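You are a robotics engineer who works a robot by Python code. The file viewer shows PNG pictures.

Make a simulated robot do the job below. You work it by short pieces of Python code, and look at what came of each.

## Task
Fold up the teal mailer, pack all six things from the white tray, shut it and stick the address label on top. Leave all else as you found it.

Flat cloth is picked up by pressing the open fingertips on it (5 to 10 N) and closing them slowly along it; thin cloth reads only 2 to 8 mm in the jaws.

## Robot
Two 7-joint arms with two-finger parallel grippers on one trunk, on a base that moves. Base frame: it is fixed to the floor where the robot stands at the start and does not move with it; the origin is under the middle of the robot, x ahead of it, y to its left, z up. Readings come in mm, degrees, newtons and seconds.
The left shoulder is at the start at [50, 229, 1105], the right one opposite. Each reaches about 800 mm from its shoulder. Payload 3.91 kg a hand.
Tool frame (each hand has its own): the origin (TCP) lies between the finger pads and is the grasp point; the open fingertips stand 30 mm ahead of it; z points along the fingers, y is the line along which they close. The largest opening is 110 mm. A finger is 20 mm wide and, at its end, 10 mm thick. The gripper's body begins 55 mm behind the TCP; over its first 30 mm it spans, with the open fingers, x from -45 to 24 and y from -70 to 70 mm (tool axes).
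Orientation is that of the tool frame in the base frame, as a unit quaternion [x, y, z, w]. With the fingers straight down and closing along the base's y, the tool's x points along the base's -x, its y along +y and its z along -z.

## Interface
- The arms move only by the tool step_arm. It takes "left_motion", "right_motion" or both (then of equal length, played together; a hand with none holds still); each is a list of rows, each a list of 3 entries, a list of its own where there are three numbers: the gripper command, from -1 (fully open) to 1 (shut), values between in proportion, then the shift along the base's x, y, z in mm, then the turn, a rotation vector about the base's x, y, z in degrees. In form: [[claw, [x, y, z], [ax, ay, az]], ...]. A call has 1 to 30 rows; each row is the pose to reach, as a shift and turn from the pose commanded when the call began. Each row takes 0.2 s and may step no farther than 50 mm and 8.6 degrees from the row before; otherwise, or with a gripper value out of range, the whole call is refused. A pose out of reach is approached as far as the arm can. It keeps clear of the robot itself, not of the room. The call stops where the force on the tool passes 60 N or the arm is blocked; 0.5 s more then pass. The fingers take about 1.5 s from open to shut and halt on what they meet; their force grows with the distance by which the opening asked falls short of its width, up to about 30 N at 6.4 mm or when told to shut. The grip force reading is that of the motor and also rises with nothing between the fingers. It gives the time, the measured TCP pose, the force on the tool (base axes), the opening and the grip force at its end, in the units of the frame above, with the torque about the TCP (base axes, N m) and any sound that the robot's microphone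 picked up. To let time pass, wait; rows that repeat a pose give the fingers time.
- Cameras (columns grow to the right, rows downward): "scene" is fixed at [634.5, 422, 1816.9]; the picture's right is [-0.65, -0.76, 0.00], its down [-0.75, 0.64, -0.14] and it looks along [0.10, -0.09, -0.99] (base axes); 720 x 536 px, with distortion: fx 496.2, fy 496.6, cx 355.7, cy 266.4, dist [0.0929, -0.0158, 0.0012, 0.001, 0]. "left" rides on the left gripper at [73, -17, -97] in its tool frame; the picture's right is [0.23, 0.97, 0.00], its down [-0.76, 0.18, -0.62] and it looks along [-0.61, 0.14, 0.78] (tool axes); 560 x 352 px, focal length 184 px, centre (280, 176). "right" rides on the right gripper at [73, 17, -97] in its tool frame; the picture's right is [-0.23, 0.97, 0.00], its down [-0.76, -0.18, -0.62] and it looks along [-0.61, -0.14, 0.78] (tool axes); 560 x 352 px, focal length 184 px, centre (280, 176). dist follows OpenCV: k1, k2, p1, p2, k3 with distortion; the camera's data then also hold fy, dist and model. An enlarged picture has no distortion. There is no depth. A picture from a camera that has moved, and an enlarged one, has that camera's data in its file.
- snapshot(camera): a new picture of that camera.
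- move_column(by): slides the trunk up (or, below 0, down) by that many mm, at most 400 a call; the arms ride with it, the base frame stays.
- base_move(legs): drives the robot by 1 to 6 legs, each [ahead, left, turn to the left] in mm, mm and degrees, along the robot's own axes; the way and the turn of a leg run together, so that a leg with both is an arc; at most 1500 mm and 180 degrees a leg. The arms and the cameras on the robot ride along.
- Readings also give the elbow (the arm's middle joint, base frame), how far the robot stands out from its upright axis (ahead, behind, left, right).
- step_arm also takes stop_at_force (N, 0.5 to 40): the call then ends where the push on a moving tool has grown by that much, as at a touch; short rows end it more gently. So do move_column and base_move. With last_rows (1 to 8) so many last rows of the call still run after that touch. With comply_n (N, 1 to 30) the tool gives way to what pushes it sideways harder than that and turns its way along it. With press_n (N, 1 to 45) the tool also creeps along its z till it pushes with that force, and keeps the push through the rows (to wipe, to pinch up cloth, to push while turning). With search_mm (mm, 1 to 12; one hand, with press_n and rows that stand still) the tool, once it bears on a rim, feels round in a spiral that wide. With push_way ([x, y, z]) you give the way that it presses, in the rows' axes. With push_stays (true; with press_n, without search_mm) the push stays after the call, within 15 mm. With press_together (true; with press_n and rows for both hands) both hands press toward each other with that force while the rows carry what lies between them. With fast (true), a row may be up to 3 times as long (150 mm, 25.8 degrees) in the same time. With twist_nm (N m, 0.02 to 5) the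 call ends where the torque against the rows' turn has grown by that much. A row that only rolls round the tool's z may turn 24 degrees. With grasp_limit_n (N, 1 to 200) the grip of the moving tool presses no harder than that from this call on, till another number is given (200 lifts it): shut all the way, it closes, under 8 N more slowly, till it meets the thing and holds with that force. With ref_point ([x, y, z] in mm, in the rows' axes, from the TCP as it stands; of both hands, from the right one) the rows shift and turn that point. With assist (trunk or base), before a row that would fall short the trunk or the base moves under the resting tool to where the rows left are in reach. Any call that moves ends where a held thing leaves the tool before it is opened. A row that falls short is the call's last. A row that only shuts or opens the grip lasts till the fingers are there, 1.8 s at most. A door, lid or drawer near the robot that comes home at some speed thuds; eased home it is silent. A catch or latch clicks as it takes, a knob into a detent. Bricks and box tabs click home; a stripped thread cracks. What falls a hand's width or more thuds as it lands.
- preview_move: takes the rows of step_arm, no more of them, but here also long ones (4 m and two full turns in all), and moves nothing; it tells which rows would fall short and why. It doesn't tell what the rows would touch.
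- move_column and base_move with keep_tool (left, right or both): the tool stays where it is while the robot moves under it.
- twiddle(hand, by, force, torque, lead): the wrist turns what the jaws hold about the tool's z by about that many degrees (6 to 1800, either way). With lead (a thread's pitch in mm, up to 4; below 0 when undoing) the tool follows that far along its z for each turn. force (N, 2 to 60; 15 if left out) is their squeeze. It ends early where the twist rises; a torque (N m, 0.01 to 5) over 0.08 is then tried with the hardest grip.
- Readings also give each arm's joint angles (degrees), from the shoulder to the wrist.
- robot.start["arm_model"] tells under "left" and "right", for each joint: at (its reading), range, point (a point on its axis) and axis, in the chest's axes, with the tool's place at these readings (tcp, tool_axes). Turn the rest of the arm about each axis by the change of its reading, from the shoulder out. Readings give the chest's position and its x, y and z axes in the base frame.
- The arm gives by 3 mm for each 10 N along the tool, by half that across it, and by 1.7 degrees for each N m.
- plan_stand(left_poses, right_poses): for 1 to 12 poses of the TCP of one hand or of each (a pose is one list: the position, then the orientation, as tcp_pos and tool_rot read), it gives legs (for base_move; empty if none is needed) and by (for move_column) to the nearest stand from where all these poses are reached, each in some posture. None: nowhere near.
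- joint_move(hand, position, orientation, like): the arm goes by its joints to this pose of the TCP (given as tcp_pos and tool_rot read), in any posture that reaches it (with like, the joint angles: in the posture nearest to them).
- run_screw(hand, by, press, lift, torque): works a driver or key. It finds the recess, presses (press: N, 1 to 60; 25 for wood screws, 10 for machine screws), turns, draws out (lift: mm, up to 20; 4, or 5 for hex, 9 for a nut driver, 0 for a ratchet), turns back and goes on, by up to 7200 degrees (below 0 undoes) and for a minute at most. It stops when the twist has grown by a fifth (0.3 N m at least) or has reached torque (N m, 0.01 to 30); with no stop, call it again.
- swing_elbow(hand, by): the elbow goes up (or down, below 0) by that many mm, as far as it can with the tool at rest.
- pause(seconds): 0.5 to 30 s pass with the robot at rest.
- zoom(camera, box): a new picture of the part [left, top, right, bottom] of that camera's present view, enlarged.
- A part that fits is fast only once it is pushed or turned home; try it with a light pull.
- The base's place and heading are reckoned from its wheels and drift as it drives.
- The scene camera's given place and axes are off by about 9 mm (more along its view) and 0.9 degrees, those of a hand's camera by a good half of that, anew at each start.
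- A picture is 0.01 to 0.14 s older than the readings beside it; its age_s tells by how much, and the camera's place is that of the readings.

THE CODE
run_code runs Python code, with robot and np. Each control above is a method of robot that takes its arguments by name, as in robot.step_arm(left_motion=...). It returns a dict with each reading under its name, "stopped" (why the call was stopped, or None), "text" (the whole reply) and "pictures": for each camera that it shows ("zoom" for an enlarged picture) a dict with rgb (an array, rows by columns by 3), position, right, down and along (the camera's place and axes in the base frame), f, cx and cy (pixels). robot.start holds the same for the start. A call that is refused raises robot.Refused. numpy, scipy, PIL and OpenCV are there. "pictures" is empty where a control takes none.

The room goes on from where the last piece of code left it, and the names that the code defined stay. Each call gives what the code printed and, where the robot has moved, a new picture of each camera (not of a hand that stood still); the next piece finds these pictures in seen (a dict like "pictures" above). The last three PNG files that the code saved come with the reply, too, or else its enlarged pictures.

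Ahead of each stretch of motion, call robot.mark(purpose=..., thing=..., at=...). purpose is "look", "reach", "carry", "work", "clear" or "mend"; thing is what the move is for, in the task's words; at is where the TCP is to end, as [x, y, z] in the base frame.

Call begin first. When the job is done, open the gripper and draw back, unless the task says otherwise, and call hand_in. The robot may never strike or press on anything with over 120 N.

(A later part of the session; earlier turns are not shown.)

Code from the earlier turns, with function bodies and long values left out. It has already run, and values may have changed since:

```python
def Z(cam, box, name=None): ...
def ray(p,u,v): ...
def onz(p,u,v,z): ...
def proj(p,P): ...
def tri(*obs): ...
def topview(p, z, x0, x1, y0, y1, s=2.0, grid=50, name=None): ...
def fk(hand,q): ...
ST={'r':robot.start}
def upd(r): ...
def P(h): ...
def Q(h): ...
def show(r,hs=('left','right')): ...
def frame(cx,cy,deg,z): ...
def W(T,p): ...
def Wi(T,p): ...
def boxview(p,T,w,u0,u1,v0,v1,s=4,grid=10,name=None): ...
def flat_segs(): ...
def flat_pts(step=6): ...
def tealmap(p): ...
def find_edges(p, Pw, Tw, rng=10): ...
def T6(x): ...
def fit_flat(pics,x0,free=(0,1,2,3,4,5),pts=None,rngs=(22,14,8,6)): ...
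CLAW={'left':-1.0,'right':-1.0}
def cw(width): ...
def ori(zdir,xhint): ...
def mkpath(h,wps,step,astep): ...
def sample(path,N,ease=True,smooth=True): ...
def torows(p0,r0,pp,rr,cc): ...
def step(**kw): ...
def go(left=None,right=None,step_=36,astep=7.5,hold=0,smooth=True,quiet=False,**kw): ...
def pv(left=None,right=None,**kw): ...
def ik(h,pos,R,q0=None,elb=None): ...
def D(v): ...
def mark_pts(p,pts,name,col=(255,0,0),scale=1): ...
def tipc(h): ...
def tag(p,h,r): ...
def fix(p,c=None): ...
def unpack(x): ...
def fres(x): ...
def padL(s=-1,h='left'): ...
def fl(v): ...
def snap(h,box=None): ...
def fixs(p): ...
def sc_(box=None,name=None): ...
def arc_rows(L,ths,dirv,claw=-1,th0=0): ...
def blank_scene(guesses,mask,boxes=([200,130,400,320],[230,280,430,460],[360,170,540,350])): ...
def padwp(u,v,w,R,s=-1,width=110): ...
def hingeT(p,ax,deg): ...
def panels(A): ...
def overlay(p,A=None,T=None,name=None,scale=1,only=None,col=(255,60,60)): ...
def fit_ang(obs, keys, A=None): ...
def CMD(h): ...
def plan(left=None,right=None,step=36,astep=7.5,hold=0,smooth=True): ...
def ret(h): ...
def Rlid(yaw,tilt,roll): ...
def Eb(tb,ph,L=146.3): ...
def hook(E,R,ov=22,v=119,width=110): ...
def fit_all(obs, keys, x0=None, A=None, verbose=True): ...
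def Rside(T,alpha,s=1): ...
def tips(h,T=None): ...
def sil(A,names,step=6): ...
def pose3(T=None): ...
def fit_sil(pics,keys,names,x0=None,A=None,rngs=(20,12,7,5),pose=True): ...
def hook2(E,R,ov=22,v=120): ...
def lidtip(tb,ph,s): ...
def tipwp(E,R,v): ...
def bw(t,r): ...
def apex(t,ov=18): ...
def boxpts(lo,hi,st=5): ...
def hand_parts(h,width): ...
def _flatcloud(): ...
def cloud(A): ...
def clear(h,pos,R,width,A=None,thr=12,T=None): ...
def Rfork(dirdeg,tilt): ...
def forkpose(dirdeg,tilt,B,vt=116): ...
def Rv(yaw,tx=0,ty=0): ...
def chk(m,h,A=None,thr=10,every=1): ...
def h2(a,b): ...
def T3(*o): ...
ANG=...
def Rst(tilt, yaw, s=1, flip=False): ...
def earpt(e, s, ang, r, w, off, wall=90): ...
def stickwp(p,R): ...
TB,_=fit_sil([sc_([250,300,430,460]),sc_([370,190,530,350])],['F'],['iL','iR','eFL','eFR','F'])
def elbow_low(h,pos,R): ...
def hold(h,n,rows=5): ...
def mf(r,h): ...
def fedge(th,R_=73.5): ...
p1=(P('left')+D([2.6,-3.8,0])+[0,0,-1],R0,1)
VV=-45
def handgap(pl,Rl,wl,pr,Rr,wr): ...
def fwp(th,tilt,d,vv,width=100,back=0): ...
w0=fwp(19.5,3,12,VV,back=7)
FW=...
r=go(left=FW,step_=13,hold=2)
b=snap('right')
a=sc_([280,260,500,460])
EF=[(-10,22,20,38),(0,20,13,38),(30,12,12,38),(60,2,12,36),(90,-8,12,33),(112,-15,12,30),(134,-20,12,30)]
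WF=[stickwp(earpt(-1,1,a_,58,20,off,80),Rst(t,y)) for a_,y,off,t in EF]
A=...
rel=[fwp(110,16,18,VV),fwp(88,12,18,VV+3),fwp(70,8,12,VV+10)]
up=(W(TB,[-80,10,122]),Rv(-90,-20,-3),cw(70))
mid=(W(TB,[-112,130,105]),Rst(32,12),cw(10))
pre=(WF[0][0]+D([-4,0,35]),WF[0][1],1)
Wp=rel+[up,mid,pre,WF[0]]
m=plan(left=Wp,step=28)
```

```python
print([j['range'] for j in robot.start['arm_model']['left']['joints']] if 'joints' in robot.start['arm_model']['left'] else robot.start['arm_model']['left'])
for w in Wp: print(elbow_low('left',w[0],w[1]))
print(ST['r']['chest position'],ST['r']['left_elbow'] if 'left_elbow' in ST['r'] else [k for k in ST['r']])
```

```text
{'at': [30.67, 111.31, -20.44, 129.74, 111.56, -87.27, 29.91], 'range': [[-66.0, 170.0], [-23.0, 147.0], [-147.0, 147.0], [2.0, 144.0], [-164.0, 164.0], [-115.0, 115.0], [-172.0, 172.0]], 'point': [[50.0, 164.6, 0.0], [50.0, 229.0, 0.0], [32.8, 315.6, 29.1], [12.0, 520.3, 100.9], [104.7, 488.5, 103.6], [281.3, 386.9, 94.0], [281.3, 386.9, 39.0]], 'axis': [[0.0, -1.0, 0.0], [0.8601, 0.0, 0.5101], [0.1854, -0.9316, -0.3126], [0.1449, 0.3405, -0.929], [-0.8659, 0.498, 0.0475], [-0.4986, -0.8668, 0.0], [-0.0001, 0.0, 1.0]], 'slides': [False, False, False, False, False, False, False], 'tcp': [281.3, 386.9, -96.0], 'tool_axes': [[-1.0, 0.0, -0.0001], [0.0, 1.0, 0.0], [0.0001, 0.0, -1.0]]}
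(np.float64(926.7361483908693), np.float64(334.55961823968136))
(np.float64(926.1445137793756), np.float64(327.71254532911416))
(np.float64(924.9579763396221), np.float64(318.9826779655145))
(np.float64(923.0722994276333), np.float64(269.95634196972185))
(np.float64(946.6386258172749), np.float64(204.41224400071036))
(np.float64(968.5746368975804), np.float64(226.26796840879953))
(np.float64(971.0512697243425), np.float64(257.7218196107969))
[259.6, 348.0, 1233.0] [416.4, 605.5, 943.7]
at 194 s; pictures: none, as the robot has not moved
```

```python
EF=[(-8,6,17,44),(0,6,13,43),(30,4,12,40),(60,0,12,35),(90,-8,12,28),(112,-14,12,22),(135,-20,11.5,18)]
WF=[stickwp(earpt(-1,1,a_,58,20,off,79),Rst(t,y)) for a_,y,off,t in EF]
for (a_,*_),w in zip(EF,WF):
    A=dict(ANG);A['eFL']=max(a_,0);print(a_,w[0].round(1),clear('left',w[0],w[1],0,A,16),elbow_low('left',w[0],w[1]))
rel=[fwp(110,16,18,VV),fwp(88,12,18,VV+3),fwp(72,8,12,VV+10)]
up=(stickwp([-72,5,96],Rst(30,0))[0],Rst(30,0),cw(70))
mid=(stickwp([-92,125,96],Rst(48,0))[0],Rst(48,0),cw(10))
mid2=(stickwp([-106,182,84],Rst(48,3))[0],Rst(48,3),1)
pre=(WF[0][0]+D([-4,4,26]),WF[0][1],1)
Wp=rel+[up,mid,mid2,pre,WF[0]]
m=plan(left=Wp,step=24);chk(m,'left',thr=12);pv(left=Wp,step=24)
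pv(left=Wp+WF[1:],step=40)
```

```text
-8 [480.1 545.2 859.6] f+-table:11 f--eFL:5 f--table:11 (np.float64(945.9339065565323), np.float64(295.8956449821298))
0 [491.8 548.6 859.9] f+-eFL:8 f+-table:11 f--eFL:1 f--oL:11 f--table:11 (np.float64(941.2172704369442), np.float64(300.47874948146455))
30 [524.2 548.  860.7] f+-eFL:6 f+-oL:9 f+-table:11 f--eFL:0 f--oL:9 f--table:11 (np.float64(930.9759114161651), np.float64(314.6612680355663))
60 [552.  531.3 862. ] f+-eFL:3 f+-oL:9 f+-table:11 f--eFL:1 f--oL:9 f--table:11 (np.float64(925.2756375161334), np.float64(324.93912572321165))
90 [569.3 502.4 863.5] f+-base:16 f+-eFL:2 f+-oL:10 f+-table:12 f--base:15 f--eFL:1 f--oL:10 f--table:12 (np.float64(922.6349517525359), np.float64(334.12226923132556))
112 [571.8 477.5 864.6] f+-base:11 f+-eFL:1 f+-oL:12 f+-table:13 f--base:11 f--eFL:2 f--oL:13 f--table:13 body-eBL:13 (np.float64(922.3239488556535), np.float64(336.4379355090616))
135 [564.6 452.9 865.1] f+-base:11 f+-eFL:1 f+-table:13 f--base:11 f--eFL:2 f--table:13 body-eBL:13 (np.float64(922.3702456899695), np.float64(336.2952356991646))
  row 1 f+-F:1
  row 2 f+-F:11
  row 13 f--eFL:9
  row 14 f--eFL:7
  row 15 f--eFL:6
  row 16 f+-table:11 f--eFL:5 f--table:11
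17 rows: every row is in reach
18 rows: every row is in reach
at 194 s; pictures: scene
```

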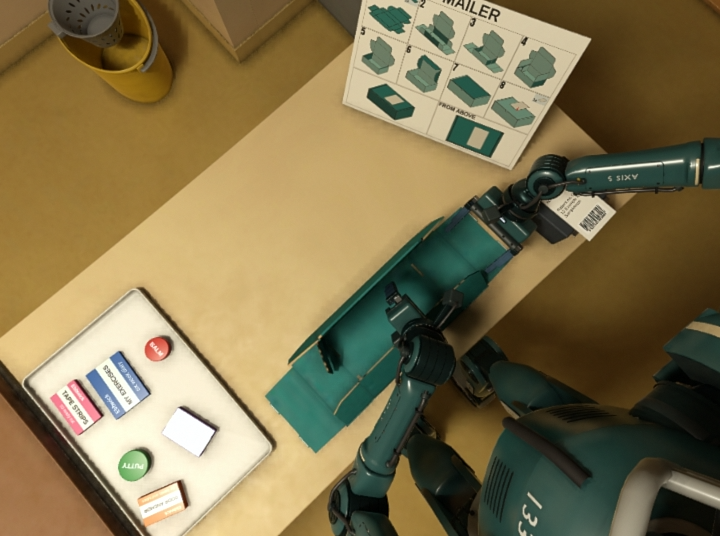

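```python
d=D([np.cos(np.radians(44)),0,-np.sin(np.radians(44))])
robot.mark(purpose='work',thing='teal mailer: front wall',at=fl(P('left')+6*d))
r=step(left_motion=[[CLAW['left'],fl(d*k),[0,0,0]] for k in (2,4,5.5,7)],stop_at_force=5);show(r,['left']);print(padL(1))
Wp=rel+[up,mid,mid2]
robot.mark(purpose='reach',thing='teal mailer: left front ear',at=fl(mid2[0]))
r=go(left=Wp,step_=24)
T_,A_=fit_sil([sc_([370,190,530,350]),snap('right')],['F'],['iR','eFR','F'],pose=False)
b=snap('right');overlay(b,A_,name='b.png',scale=2)
a=sc_([280,260,500,460]);overlay(a,A_,name='a.png')
```

```text
t 194.9 stopped None
  left [603.6 323.2 904.9] z [0.331, -0.239, -0.913] x [-0.029, -0.97, 0.243] F [-3.8, 1.9, 7.3] w 100.6 gf 0.5 q [17.6, 8.4, -54.1, 118.3, 11.1, -98.7, 151.0]
[-38.88 -44.89  38.73]
t 198.5 stopped None
  left [481.8 555.2 920.8] z [0.09, -0.737, -0.67] x [0.084, -0.664, 0.743] F [-0.4, -0.4, -0.1] w 0.2 gf 23.2 q [-36.9, 33.1, 16.1, 135.2, 81.2, -81.7, 110.4]
sil [601.96 360.65   3.73] {'F': 70.5} n 84 med 0.61
at 199 s; pictures: scene, left, b.png, a.png
```

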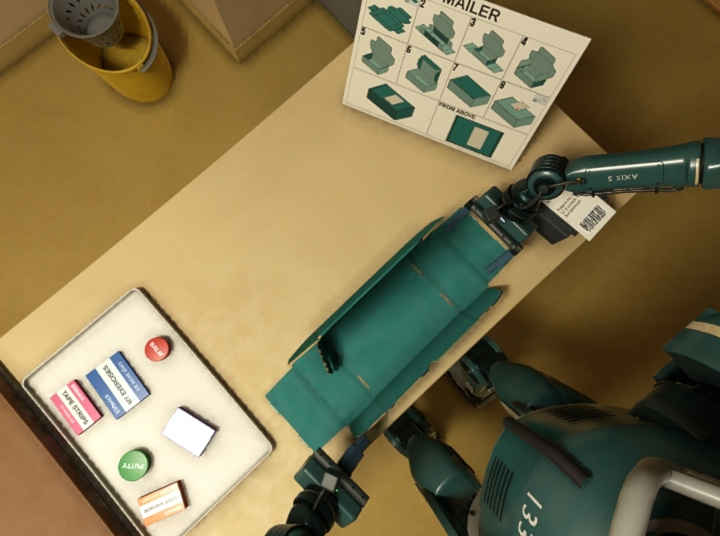

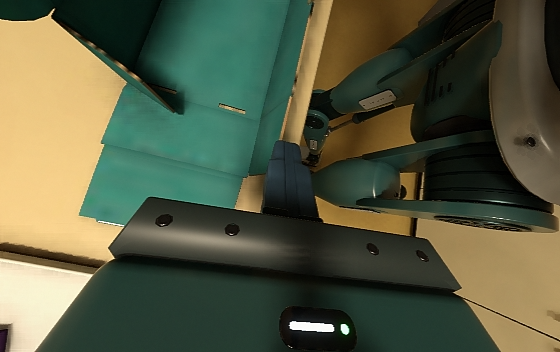

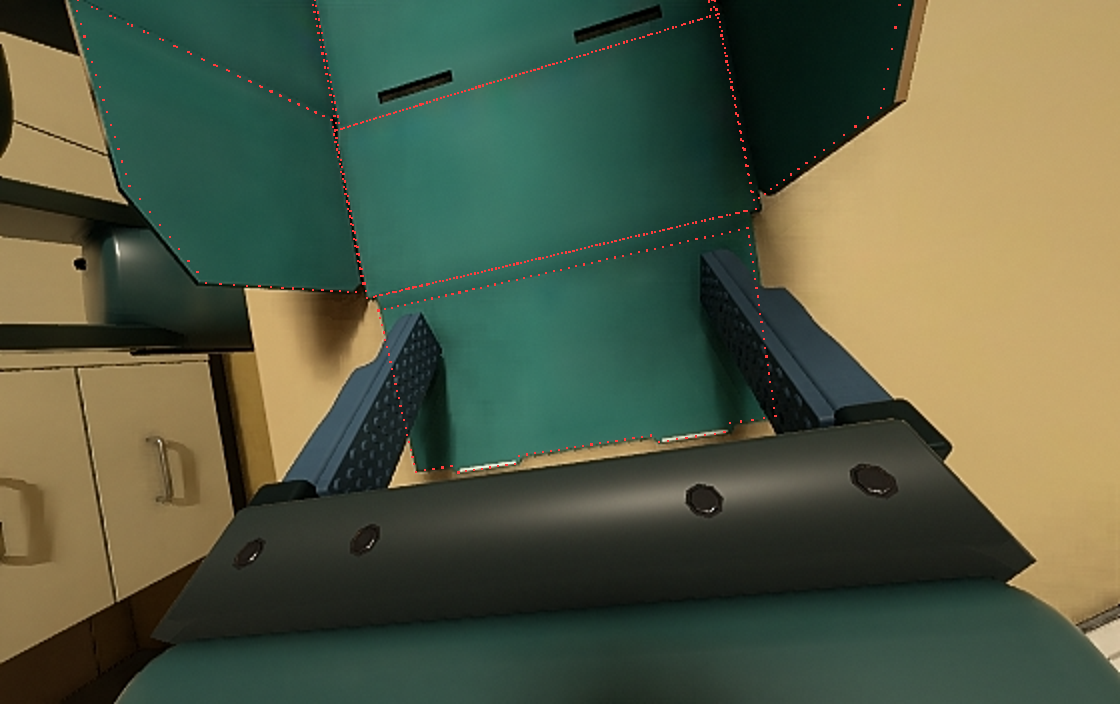

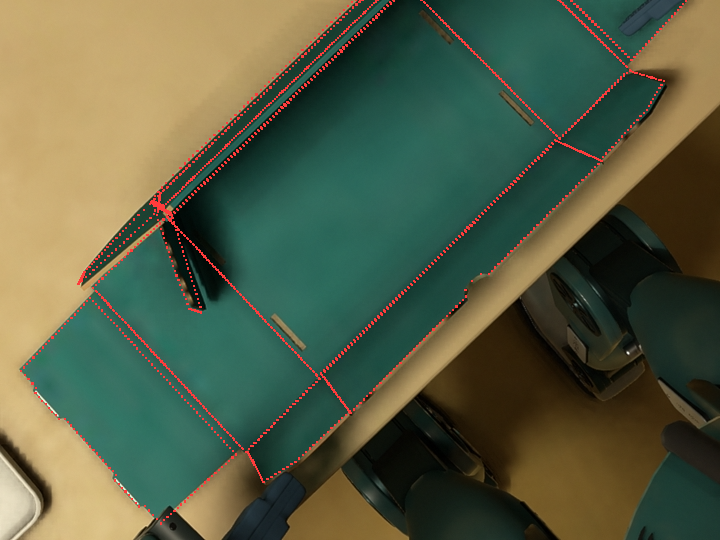

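```python
pr=snap('right');pl=snap('left');ps=sc_([280,260,500,460])
A=fit_ang([(pr,'eFR',3,199/2,284/2),(pr,'eFR',4,119/2,189/2),(pr,'eBR',3,901/2,102/2),(pl,'eBL',3,176,111),(ps,'eBL',3,197,309)],['F','B','eBL'],dict(ANG,F=70))
ANG.update(A)
def earp(e,s,ang,r,h,off,wall):
    a=np.radians(ang);f=np.radians(wall)
    up=np.array([e*np.cos(f),0,np.sin(f)]);nin=np.array([-e*np.sin(f),0,np.cos(f)]);vh=np.array([0,s,0.])
    d=np.cos(a)*vh+np.sin(a)*nin;n=np.sin(a)*vh-np.cos(a)*nin
    nh=n*[1,1,0];nh/=np.linalg.norm(nh)
    return np.array([e*79.1,s*120.4,-1])+h*up+r*d+off*nh
EF=[(-9,6,19,46),(0,6,14,44),(30,4,13,40),(60,0,12,35),(90,-8,12,28),(112,-14,12,24),(136,-20,11.5,20)]
WF=[stickwp(earp(-1,1,a_,60,20,off,ANG['F']),Rst(t,y)) for a_,y,off,t in EF]
for (a_,*_),w in zip(EF,WF):
    A=dict(ANG);A['eFL']=max(a_,0);print(a_,w[0].round(1),clear('left',w[0],w[1],0,A,16))
pre=(WF[0][0]+D([-10,6,28]),WF[0][1],1)
m=plan(left=[pre]+WF,step=14);chk(m,'left',thr=8);pv(left=[pre]+WF,step=14)
```

```text
{'F': 66.4, 'B': 86.1, 'eBL': 66.5} res [  0.7   1.    2.4   1.5 -23.5   5.4 -21.3 -20.2   2.5   5.3]
-9 [473.4 546.3 852.5] f+-table:4 f--eFL:3 f--table:4
0 [486.5 550.5 856.9] f+-eFL:3 f+-table:8 f--eFL:0 f--oL:13 f--table:8
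30 [517.8 550.3 870. ] f+-eFL:6 f--eFL:0
60 [545.6 532.1 880.1] f+-eFL:3 f--eFL:1
90 [562.1 501.9 884.8] f+-eFL:2 f--eFL:0
112 [564.7 477.1 883.8] f+-eFL:1 f--eFL:1 body-dL:13
136 [557.8 451.3 878.9] f+-eFL:1 f--eFL:2 body-dL:12
  row 1 f--eFL:7
  row 4 f--eFL:7
  row 5 f+-table:4 f--eFL:4 f--table:4
  row 6 f+-eFL:6 f+-table:7 f--eFL:0 f--table:7
  row 7 f+-eFL:0 f--eFL:1
  row 8 f+-eFL:0 f--eFL:4
  row 9 f+-eFL:7
20 rows: every row is in reach
at 199 s; pictures: scene, 356_zoom.png
```

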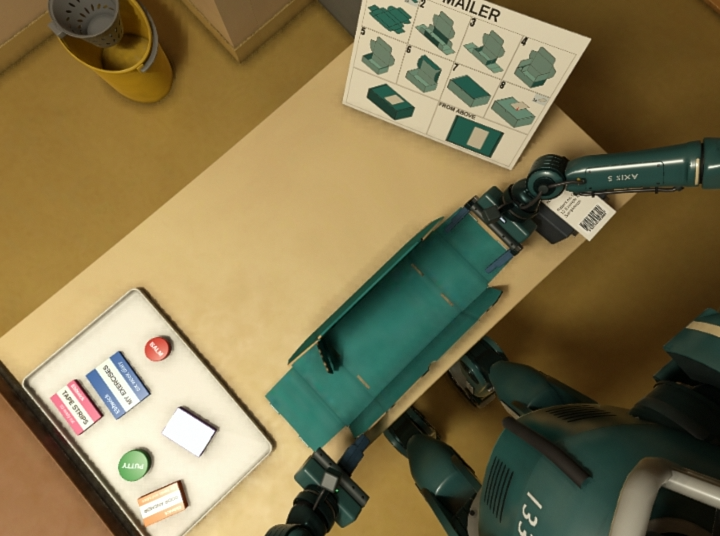

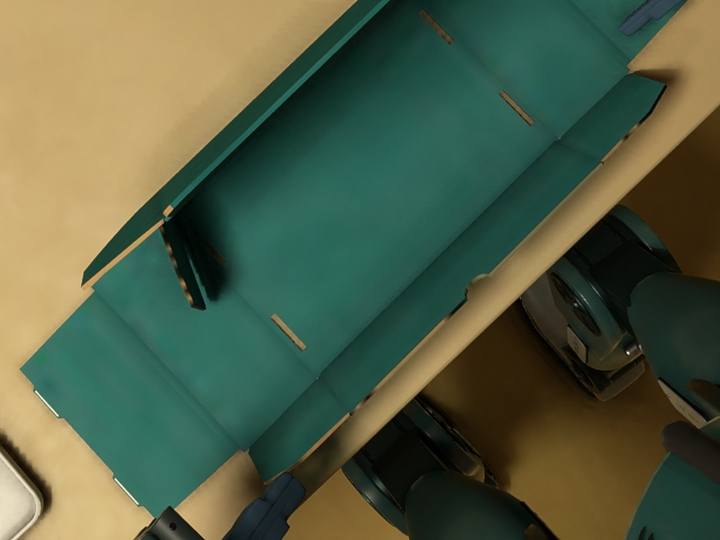

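```python
A=dict(ANG,F=68,B=78,eBL=65)
A=fit_ang([(pr,'eFR',3,199/2,284/2),(pr,'eFR',4,119/2,189/2),(pr,'eBR',3,901/2,102/2),(ps,'eBL',3,197,309)],['F','B','eBL'],A)
overlay(pl,A,name='a.png',scale=2);overlay(pr,A,name='b.png',scale=2)
```

```text
{'F': 66.4, 'B': 77.6, 'eBL': 69.4} res [ 0.7  1.   2.4  1.5 -5.4  1.8 -2.9 -6.3]
at 199 s; pictures: a.png, b.png
```

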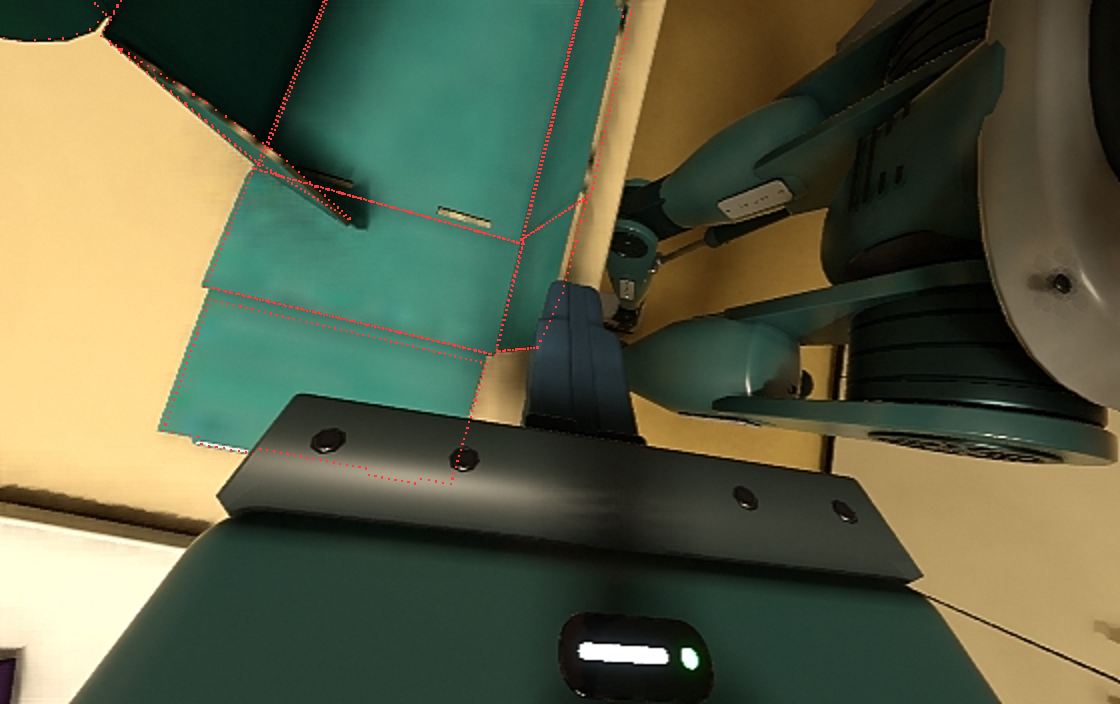

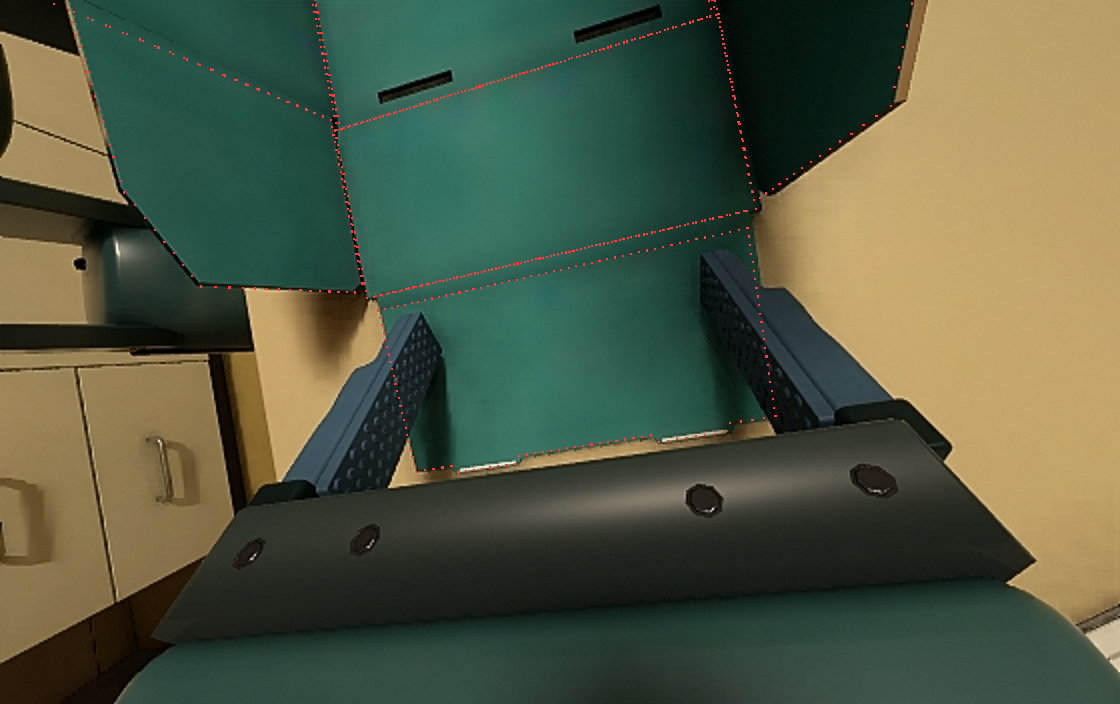

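```python
ANG.update(F=67,B=77.3,eBL=67)
EF=[(-9,6,21,46,30),(0,6,15,44,26),(30,4,13,40,22),(60,0,12,35,20),(90,-8,12,28,18),(112,-14,12,25,16),(136,-20,11,22,15)]
WF=[stickwp(earp(-1,1,a_,60,h_,off,ANG['F']),Rst(t,y)) for a_,y,off,t,h_ in EF]
pre=(WF[0][0]+D([-9,6,26]),WF[0][1],1)
m=plan(left=[pre]+WF,step=13);chk(m,'left',thr=6)
robot.mark(purpose='work',thing='teal mailer: left front ear',at=fl(WF[-1][0]))
r=go(left=[pre]+WF,step_=13,hold=2);print(mf(r,'left'),r['right_force'])
A=dict(ANG,eFL=132)
pl=snap('left');overlay(pl,A,name='a.png',scale=2)
pr=snap('right');overlay(pr,A,name='b.png',scale=2)
```

```text
row 6 f--eFL:1
  row 7 f+-eFL:1 f--eFL:0
  row 8 f+-eFL:1 f--eFL:1
  row 9 f+-eFL:3
t 203.5 stopped None
  left [559.9 451.4 875.9] z [-0.111, -0.36, -0.926] x [-0.261, -0.889, 0.376] F [0.6, -0.3, 0.7] w 0.2 gf 23.2 q [7.3, 26.0, -31.1, 121.7, 48.4, -101.3, 121.8]
[0.44, 0.16, 0.35] [-4.0, -3.6, 32.2]
at 203 s; pictures: scene, left, a.png, b.png
```

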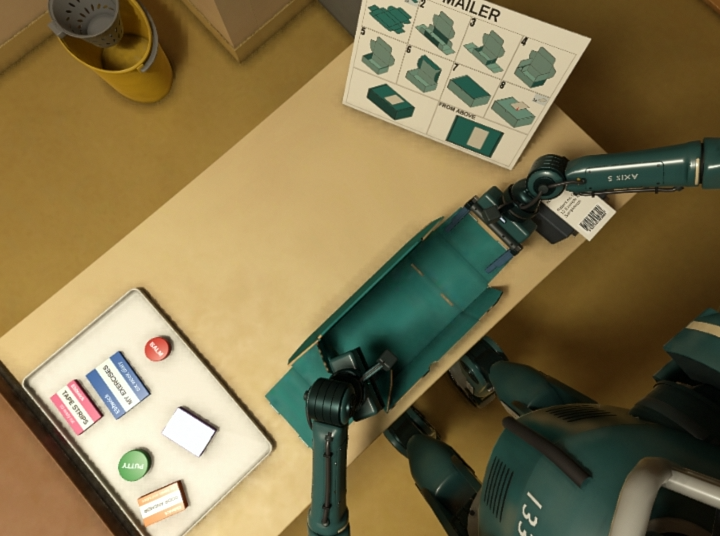

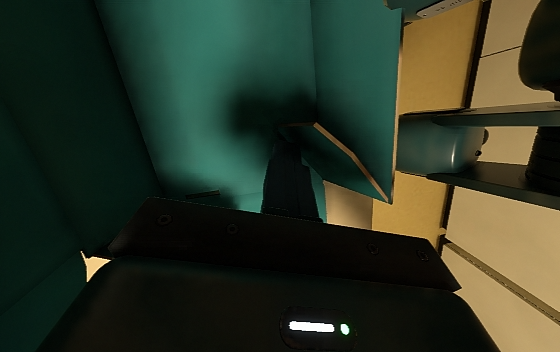

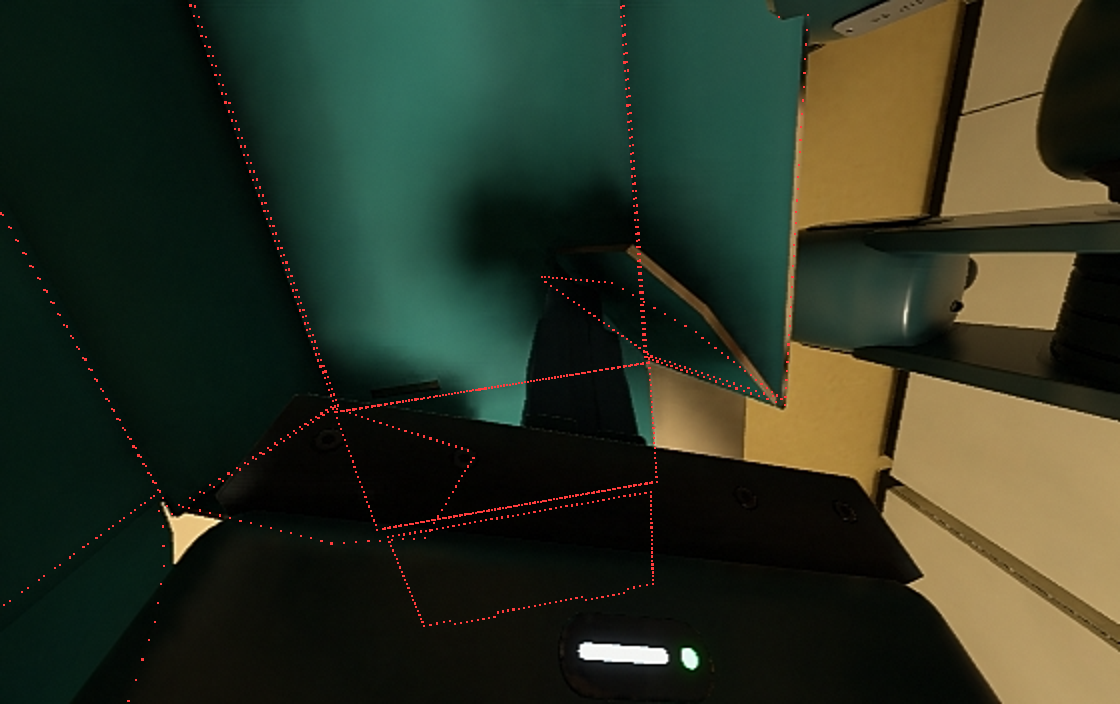

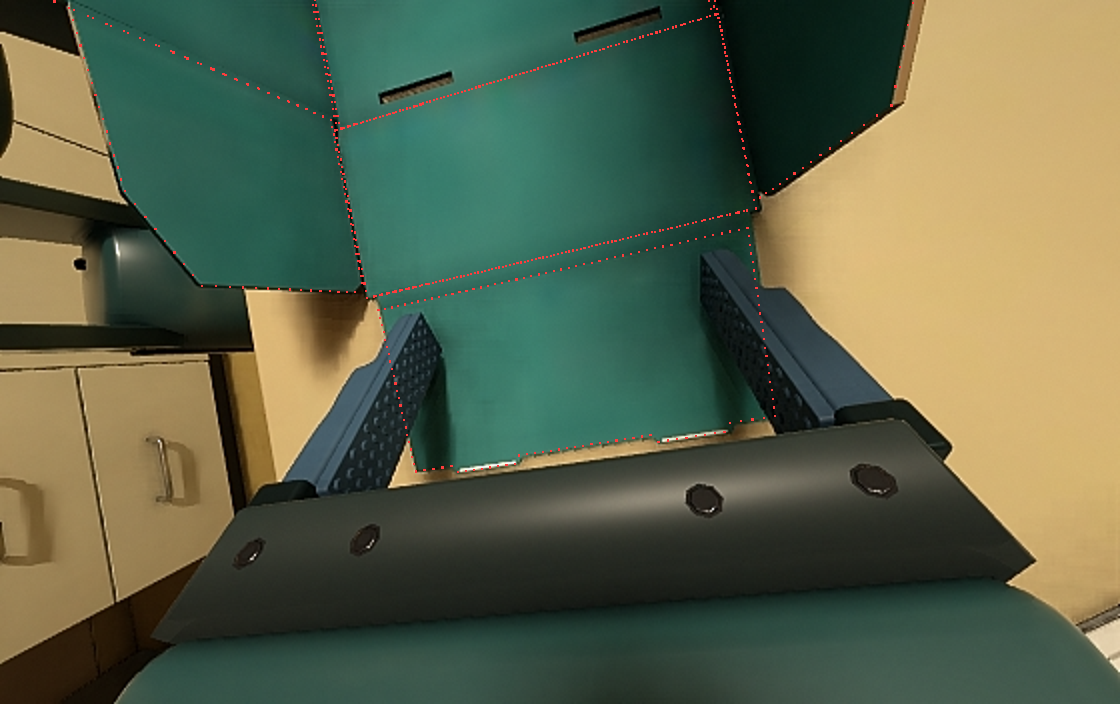

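```python
A=fit_ang([(pl,'eFL',3,632/2,247/2),(pl,'eFL',4,708/2,307/2),(pl,'eFL',2,556/2,248/2)],['eFL','F'],dict(ANG,eFL=138))
for a_ in (148,158):
    w=stickwp(earp(-1,1,a_-5,60,15,11,ANG['F']),Rst(22,-26));print(a_,w[0].round(1),clear('left',w[0],w[1],0,dict(ANG,eFL=a_),14))
```

```text
{'eFL': 142.0, 'F': 67.9} res [ 0.3 -0.5 -0.5  0.8  1.3  0.9]
148 [557.1 445.4 871.5] f+-eFL:2 f--eFL:7
158 [550.5 437.8 868. ] f+-eFL:2 f--eFL:8
at 203 s; pictures: none, as the robot has not moved
```

```python
ANG['F']=67.5
wF=stickwp(earp(-1,1,153,60,15,11,ANG['F']),Rst(22,-26))
A0=dict(ANG,eFL=88,lid=16)
relF=[stickwp(earp(-1,1,125,60,16,12,ANG['F']),Rv(-110,-20,5)),stickwp(earp(-1,1,92,60,18,13,ANG['F']),Rv(-130,-18,0)),stickwp([-12,160,38],Rv(-155,-14,-8)),stickwp([22,174,34],Rv(-175,-12,-16))]
EB2=[(62,15,-12,-18),(90,12.5,-12,-16),(120,13,-9,-17),(140,13,-6,-19),(157,12,-4,-21)]
WB=[stickwp(earp(1,1,a_,58,22,off,ANG['B']),Rv(180,tx,ty)) for a_,off,tx,ty in EB2]
for w in relF: print(w[0].round(1),clear('left',w[0],w[1],0,A0,14))
for (a_,*_),w in zip(EB2,WB): print(a_,w[0].round(1),clear('left',w[0],w[1],0,dict(A0,eBL=max(a_,67)),14),elbow_low('left',w[0],w[1]))
pv(left=[wF]+relF+WB,step=20)
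```

```text
[564.  462.6 877.4] f+-eFL:1 f--eFL:3
[562.8 497.1 883.7] f+-eFL:2 f--eFL:0
[575.9 525.1 883.4] 
[605.7 540.1 878.9] f--eBL:13
62 [624.6 528.2 876.3] f--eBL:3 (np.float64(923.2141129794707), np.float64(311.19974803348146))
90 [613.7 499.4 878.1] f+-eBL:12 f--eBL:1 (np.float64(923.1898943900004), np.float64(308.0108262668107))
120 [616.5 468.1 876.5] f+-eBL:8 f--eBL:1 (np.float64(922.8008480059353), np.float64(317.0086353966604))
140 [626.1 449.2 873.5] f+-eBL:5 f--eBL:1 (np.float64(922.7779024695797), np.float64(330.92602602892754))
157 [639.3 436.6 870.1] f+-eBL:2 f--eBL:1 (np.float64(923.2514493660672), np.float64(346.33684182677894))
20 rows: every row is in reach
at 203 s; pictures: scene
```

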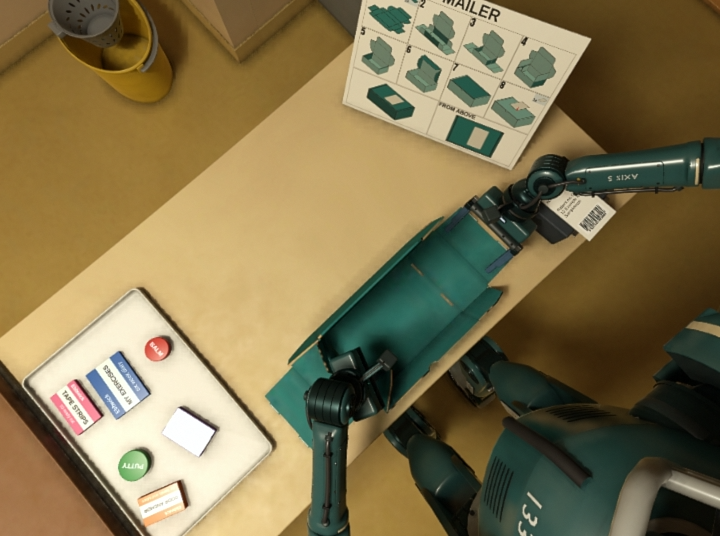

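```python
robot.mark(purpose='work',thing='teal mailer: left front ear',at=fl(wF[0]))
r=go(left=[wF],step_=8,hold=1,quiet=True);print(mf(r,'left'));pl0=snap('left')
robot.mark(purpose='reach',thing='teal mailer: left back ear',at=fl(relF[-1][0]))
r=go(left=relF,step_=18)
pl=snap('left');overlay(pl,A0,name='a.png',scale=2);overlay(pl0,dict(ANG,eFL=158),name='b.png',scale=2)
ps=sc_([280,260,500,460]);overlay(ps,A0,name='c.png')
```

```text
[0.8, 1.4, 0.1]
t 207.7 stopped None
  left [604.7 539.9 878. ] z [0.284, -0.18, -0.942] x [-0.948, -0.203, -0.247] F [0.2, 0.6, -0.4] w 0.2 gf 23.1 q [9.4, 49.6, -38.7, 128.9, 37.1, -79.5, 63.9]
at 208 s; pictures: scene, left, a.png, b.png, c.png
```

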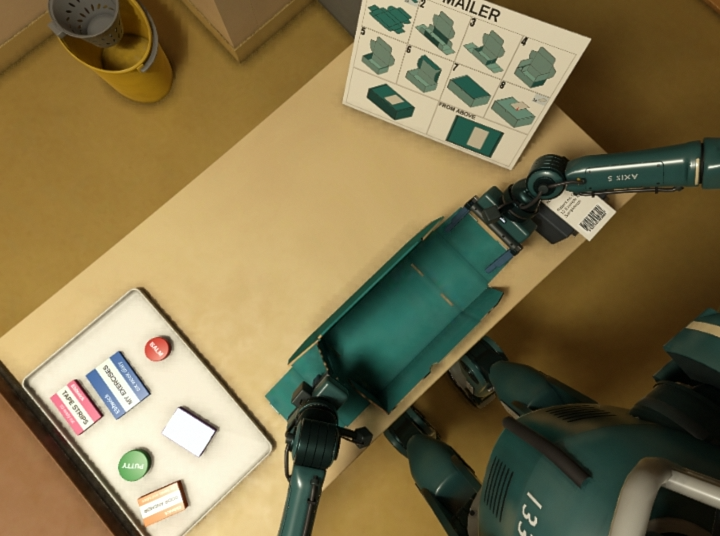

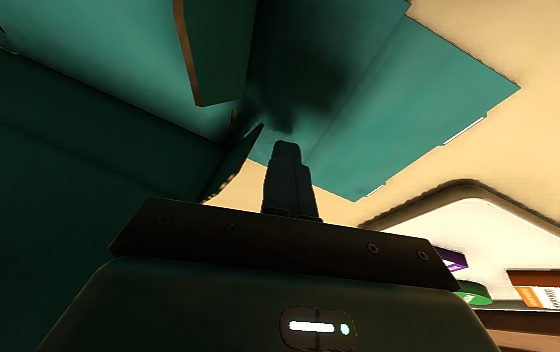

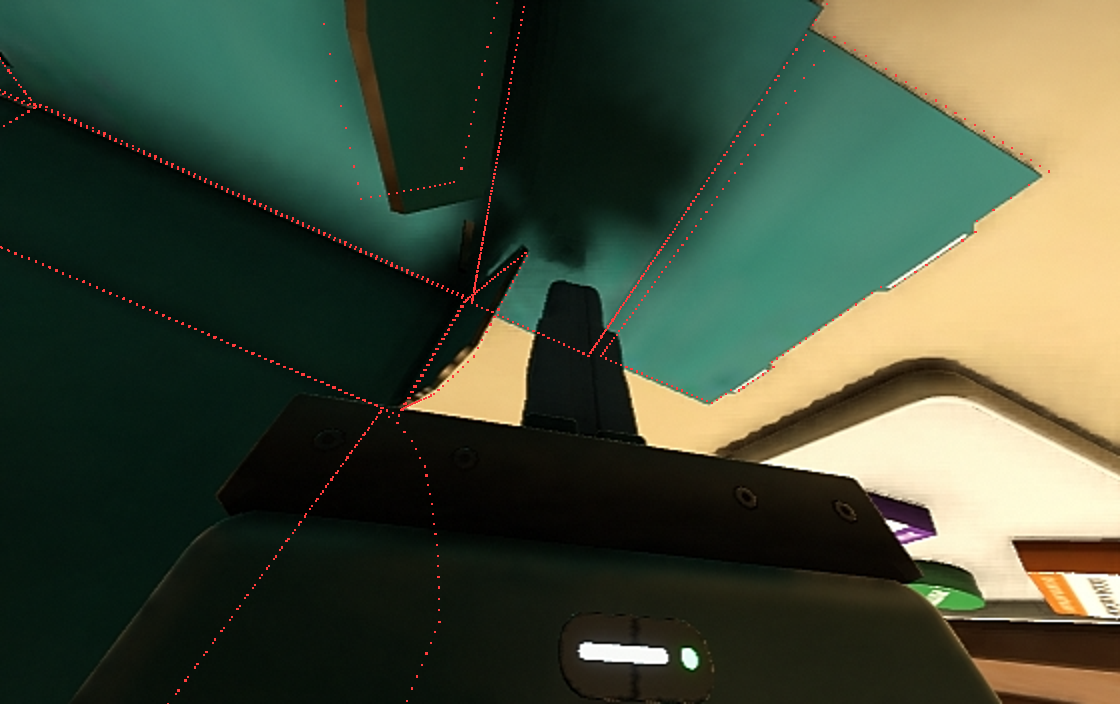

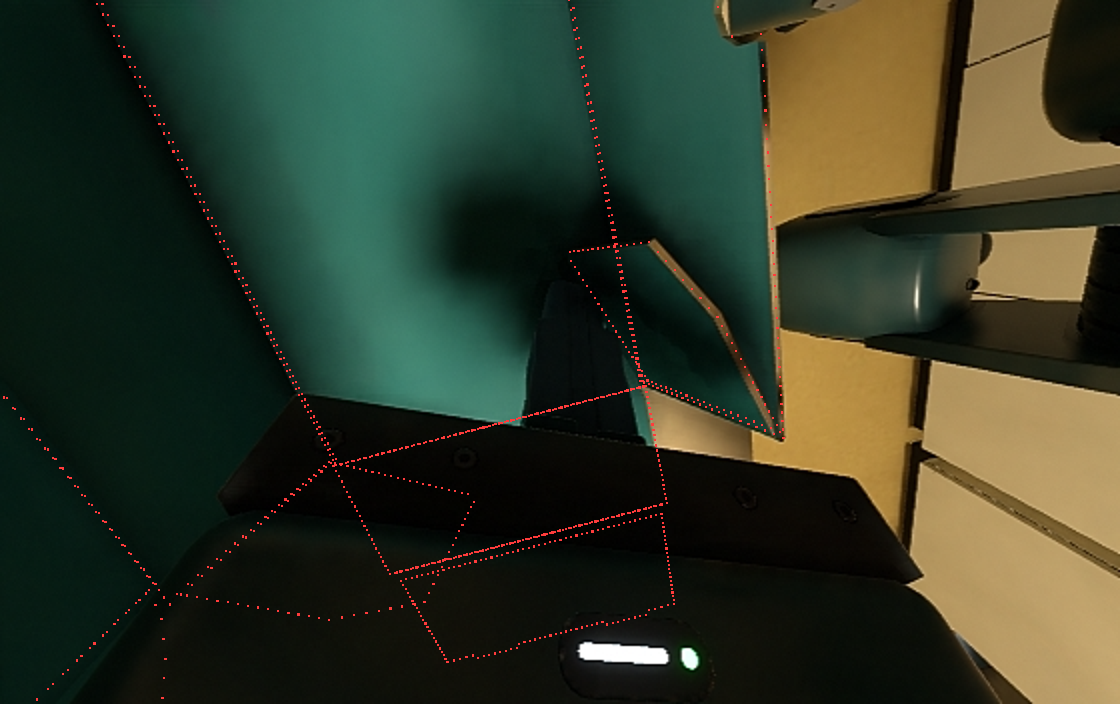

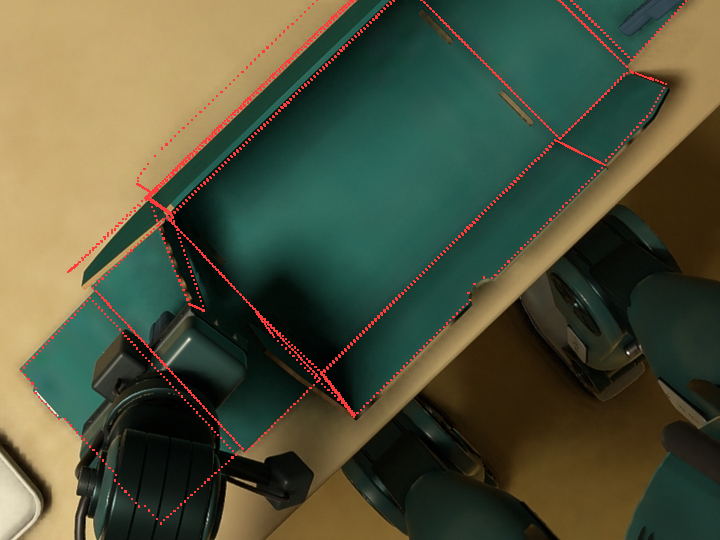

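```python
ANG.update(eFL=80,lid=20)
for (a_,*_),w in zip(EB2,WB): print(a_,clear('left',w[0],w[1],0,dict(ANG,eBL=max(a_,67)),14))
robot.mark(purpose='work',thing='teal mailer: left back ear',at=fl(WB[-1][0]))
r=go(left=WB,step_=15,hold=1);print(mf(r,'left'))
pl=snap('left');overlay(pl,dict(ANG,eBL=158),name='a.png',scale=2)
pr=snap('right');overlay(pr,dict(ANG,eBL=158),name='b.png',scale=2)
```

```text
62 f--eBL:3
90 f+-eBL:12 f--eBL:1
120 f+-eBL:8 f--eBL:1
140 f+-eBL:5 f--eBL:1
157 f+-eBL:2 f--eBL:1
t 210.4 stopped None
  left [639.9 435.5 869.7] z [0.369, -0.04, -0.928] x [-0.927, -0.087, -0.365] F [-0.9, 0.4, 0.7] w 0.2 gf 23.4 q [22.3, 26.4, -55.0, 118.2, 16.6, -94.4, 64.7]
[-0.9, 0.4, 0.7]
at 210 s; pictures: scene, left, a.png, b.png
```

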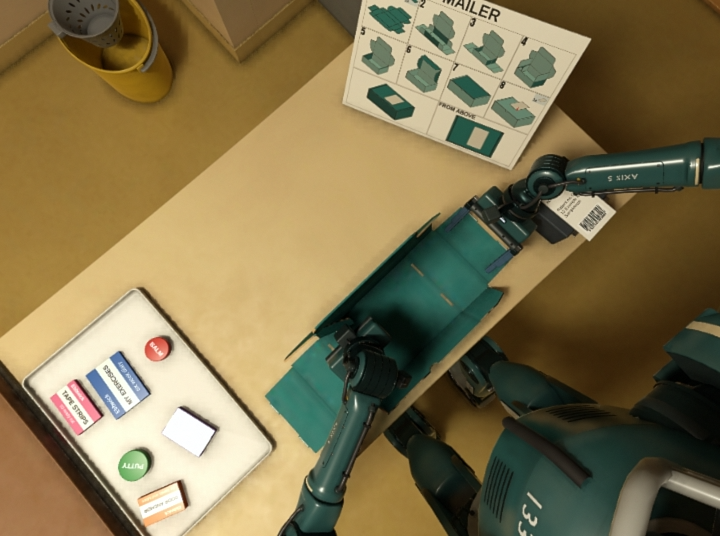

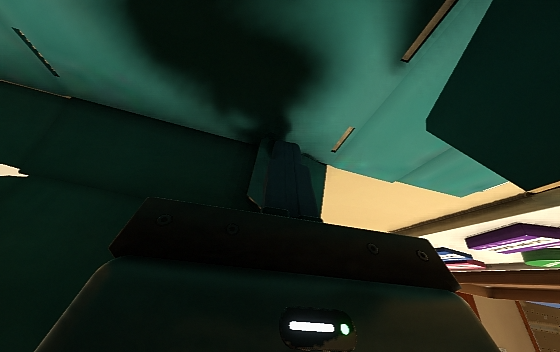

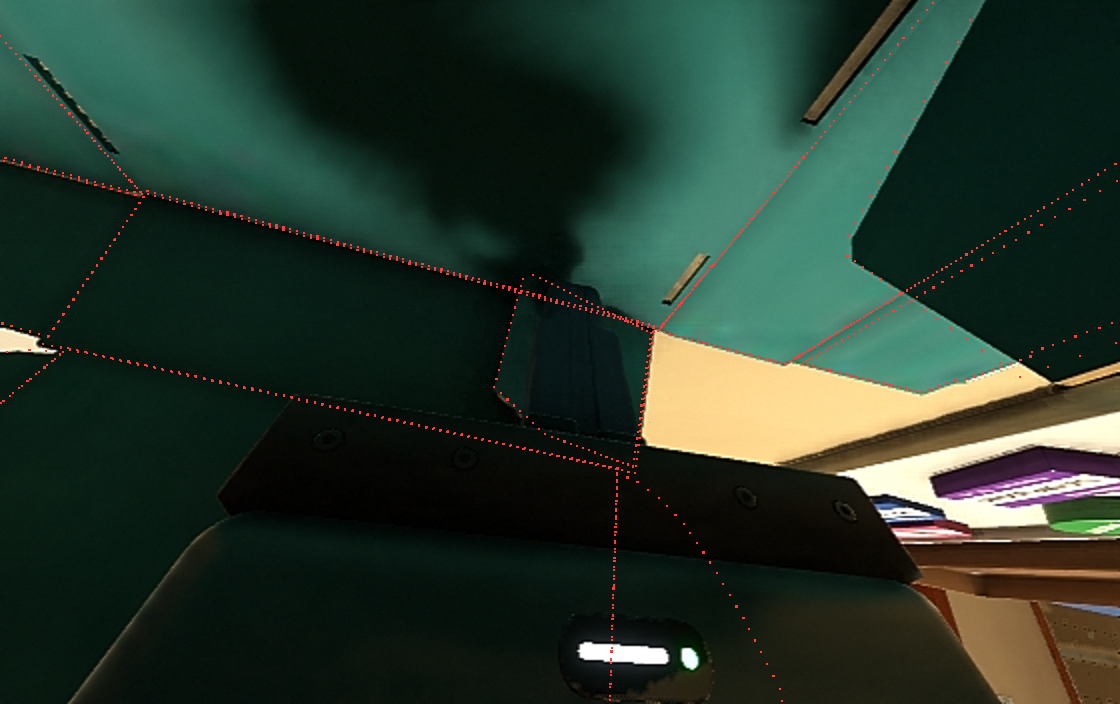

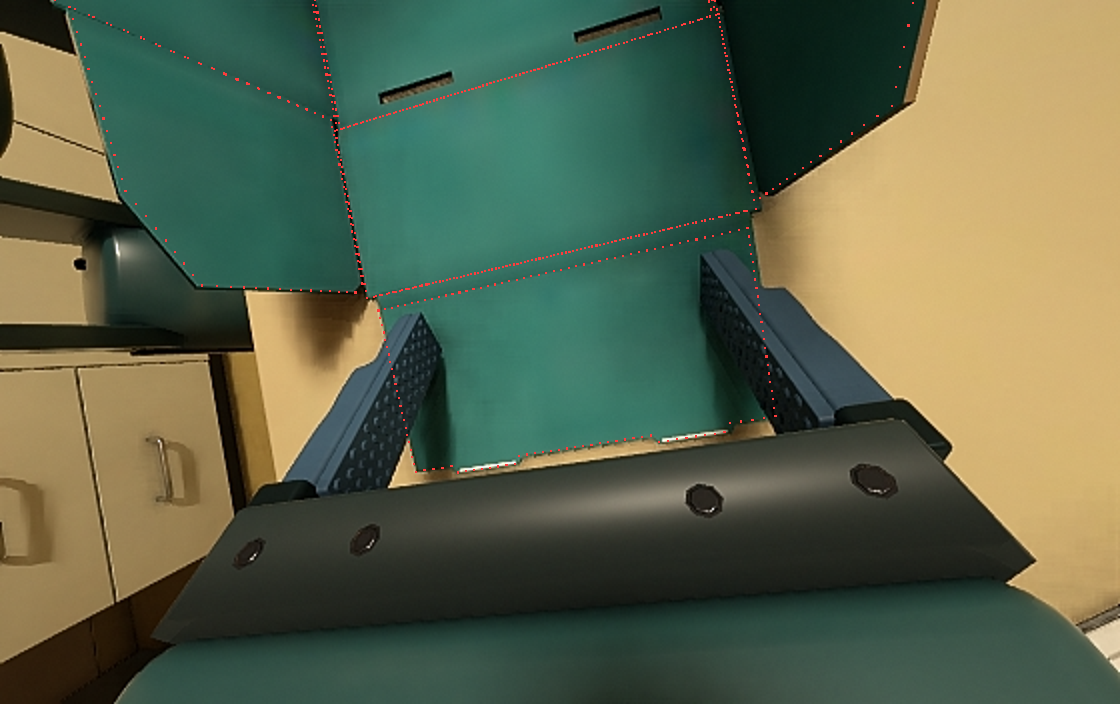

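```python
from scipy.optimize import minimize
LK=(73.6,6.3,71.0);LEN=(160,150,150)
def chain(q):
    p=np.array([123.5,-1.]);P_=[p];a=0
    for L,t in zip(LK,q):
        a+=np.radians(t);p=p+L*np.array([np.cos(a),np.sin(a)]);P_.append(p)
    return np.array(P_)
gs=lambda t:np.interp(t,[0,32,44,50,90,114,136,158,200],[0,0,12,18,41,54,68,80,100])
My=lambda t:np.interp(t,[0,32,50,90,135,200],[0,1.43,1.35,1.05,.9,.9])
_t=np.linspace(0,200,401);_E=np.concatenate([[0],np.cumsum(My(_t[1:]-.25))*.5])
def Ecr(t,tm):
    tm=max(tm,32);k=My(tm)/(tm-gs(tm))
    if t<=tm: return .5*k*(t-gs(tm))**2
    return .5*k*(tm-gs(tm))**2+np.interp(t,_t,_E)-np.interp(tm,_t,_E)
def fing(H):
    # H=(v,w of the middle between the tips, tilt (tips toward -v), opening) -> list of (origin, y axis outward of pad, up axis)
    t=np.radians(H[2]);up=np.array([np.sin(t),np.cos(t)]);y=np.array([np.cos(t),-np.sin(t)]);c=np.array(H[:2])
    return [(c+y*H[3]/2,y,up),(c-y*H[3]/2,-y,up)]
def contacts(q,H):
    C=chain(q);out={}
    for fi,(o,y,up) in enumerate(fing(H)):
        for ci,loc in enumerate(((0,0),(10,0),(15,22))):
            p=o+loc[0]*y+loc[1]*up
            for li in (0,2):
                d=(C[li+1]-C[li])/LK[li];n=np.array([d[1],-d[0]]);s=(p-C[li])@d;g=(p-C[li])@n-1
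                if 0<s<LK[li]+.3 and -2.5<g<3: out[('c',fi,ci,li)]=(g,s)
        for pi in (1,2,3):
            x,z=(C[pi]-o)@y,(C[pi]-o)@up;th=10 if z<22 else 15
            if z>0.3 and z<85:
                if -4<x<2: out[('p',fi,pi)]=(-x-1,z)
                elif th-2<x<th+4: out[('b',fi,pi)]=(x-th-1,z)
    return out
def sim(Hs,q0=(0,0,0),tm0=(32,32,32),mu=.6,ds=.7,log=8):
    q=np.array(q0,float);tm=np.array(tm0,float);Hs=np.array(Hs,float);N={};prev=contacts(q,Hs[0]);res=[]
    for a,b in zip(Hs[:-1],Hs[1:]):
        n=int(max(np.abs(b-a).max()/ds,1))
        for i in range(1,n+1):
            H=a+(b-a)*i/n
            def E(x):
                e=sum(LEN[j]*Ecr(x[j],tm[j]) for j in range(3))*np.pi/180+5*min(x[0],0)**2+5*max(x[0]-90.3,0)**2+2*max(x[1]-103,0)**2*(x[0]>80)+0.002*((x-q)**2).sum()
                for k,(g,s) in contacts(x,H).items():
                    e+=4*min(g,0)**2
                    if k in N and k in prev: e+=mu*N[k]*np.sqrt((s-prev[k][1])**2+.0009)
                return e
            x=q
            for it in range(2):
                x=minimize(E,x,method='BFGS',options=dict(gtol=2e-3,maxiter=30)).x
                Nn={k:-8*g for k,(g,s) in contacts(x,H).items() if g<0};N={k:.5*(v+N.get(k,v)) for k,v in Nn.items()}
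            q=x;prev=contacts(q,H);tm=np.maximum(tm,q)
        print(np.round(b,0),'q',q.round(0),'psi',round(q.sum()),{k:(round(N[k],1),round(prev[k][1])) for k in N if k in prev})
    return q,tm
def Hout(v,w,t,op):  # outer pad tip given
    a=np.radians(t);return (v-op/2*np.cos(a),w+op/2*np.sin(a),t,op)
def Hback(v,w,t,op): # inner finger's back corner given
    a=np.radians(t);return (v+(op/2+10)*np.cos(a),w-(op/2+10)*np.sin(a),t,op)
import time;t0=time.time()
e0=chain((0,20,20))[3]
HA=[Hout(e0[0]+1,e0[1]-2,2.8,80),Hout(248,49,2.8,80),Hout(238,52,4,80),Hout(222,52,6,55),Hout(204,50,8,34),Hout(190,49,8,34)]
qa,tma=sim(HA,q0=(0,20,20));print(tma,gs(tma),time.time()-t0)
```

```text
[208.  51.   3.  80.] q [ 5. 22. 22.] psi 50 {('p', 0, 3): (np.float64(4.3), 14)}
[198.  55.   4.  80.] q [ 8. 26. 25.] psi 58 {('p', 0, 3): (np.float64(4.0), 21)}
[195.  55.   6.  55.] q [19. 24. 23.] psi 67 {('p', 0, 3): (np.float64(2.8), 41)}
[187.  52.   8.  34.] q [26. 26. 25.] psi 76 {('p', 0, 3): (np.float64(2.5), 55)}
[173.  51.   8.  34.] q [33. 26. 23.] psi 82 {('c', 0, 0, 2): (np.float64(1.4), 5), ('p', 0, 3): (np.float64(2.1), 66)}
[32.98 32.   32.  ] [0.98 0.   0.  ] 4.450170040130615
at 210 s; pictures: none, as the robot has not moved
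```

```python
def Hedge(e,d,t,op):  # outer pad touching edge point e, tip d below it along the finger
    a=np.radians(t);return Hout(e[0]+np.cos(a)-d*np.sin(a),e[1]-np.sin(a)-d*np.cos(a),t,op)
ed=lambda o,ph:chain((o,ph*.55,ph*.45))[3]
HA=[Hedge(ed(0,40),2,2.8,80),Hedge(ed(0,50),9,0,80),Hedge(ed(0,62),16,-6,66),Hedge(ed(0,76),22,-13,50),Hedge(ed(0,90),26,-19,40),Hedge(ed(0,103),28,-22,40)]
qa,tma=sim(HA,q0=(0,22,18),ds=.5);print(tma,gs(tma))
```

```text
[209.  47.   0.  80.] q [ 4. 23. 22.] psi 49 {('p', 0, 3): (np.float64(4.5), 14)}
[205.  46.  -6.  66.] q [-0. 30. 31.] psi 61 {('p', 0, 3): (np.float64(5.9), 15)}
[201.  45. -13.  50.] q [-0. 29. 47.] psi 76 {('p', 0, 3): (np.float64(4.7), 21)}
[192.  44. -19.  40.] q [-0. 26. 64.] psi 90 {('p', 0, 3): (np.float64(3.5), 24)}
[177.  40. -22.  40.] q [ 0. 24. 79.] psi 104 {('p', 0, 3): (np.float64(2.6), 25)}
[32.   32.   79.19] [ 0.    0.   34.78]
at 210 s; pictures: none, as the robot has not moved
```

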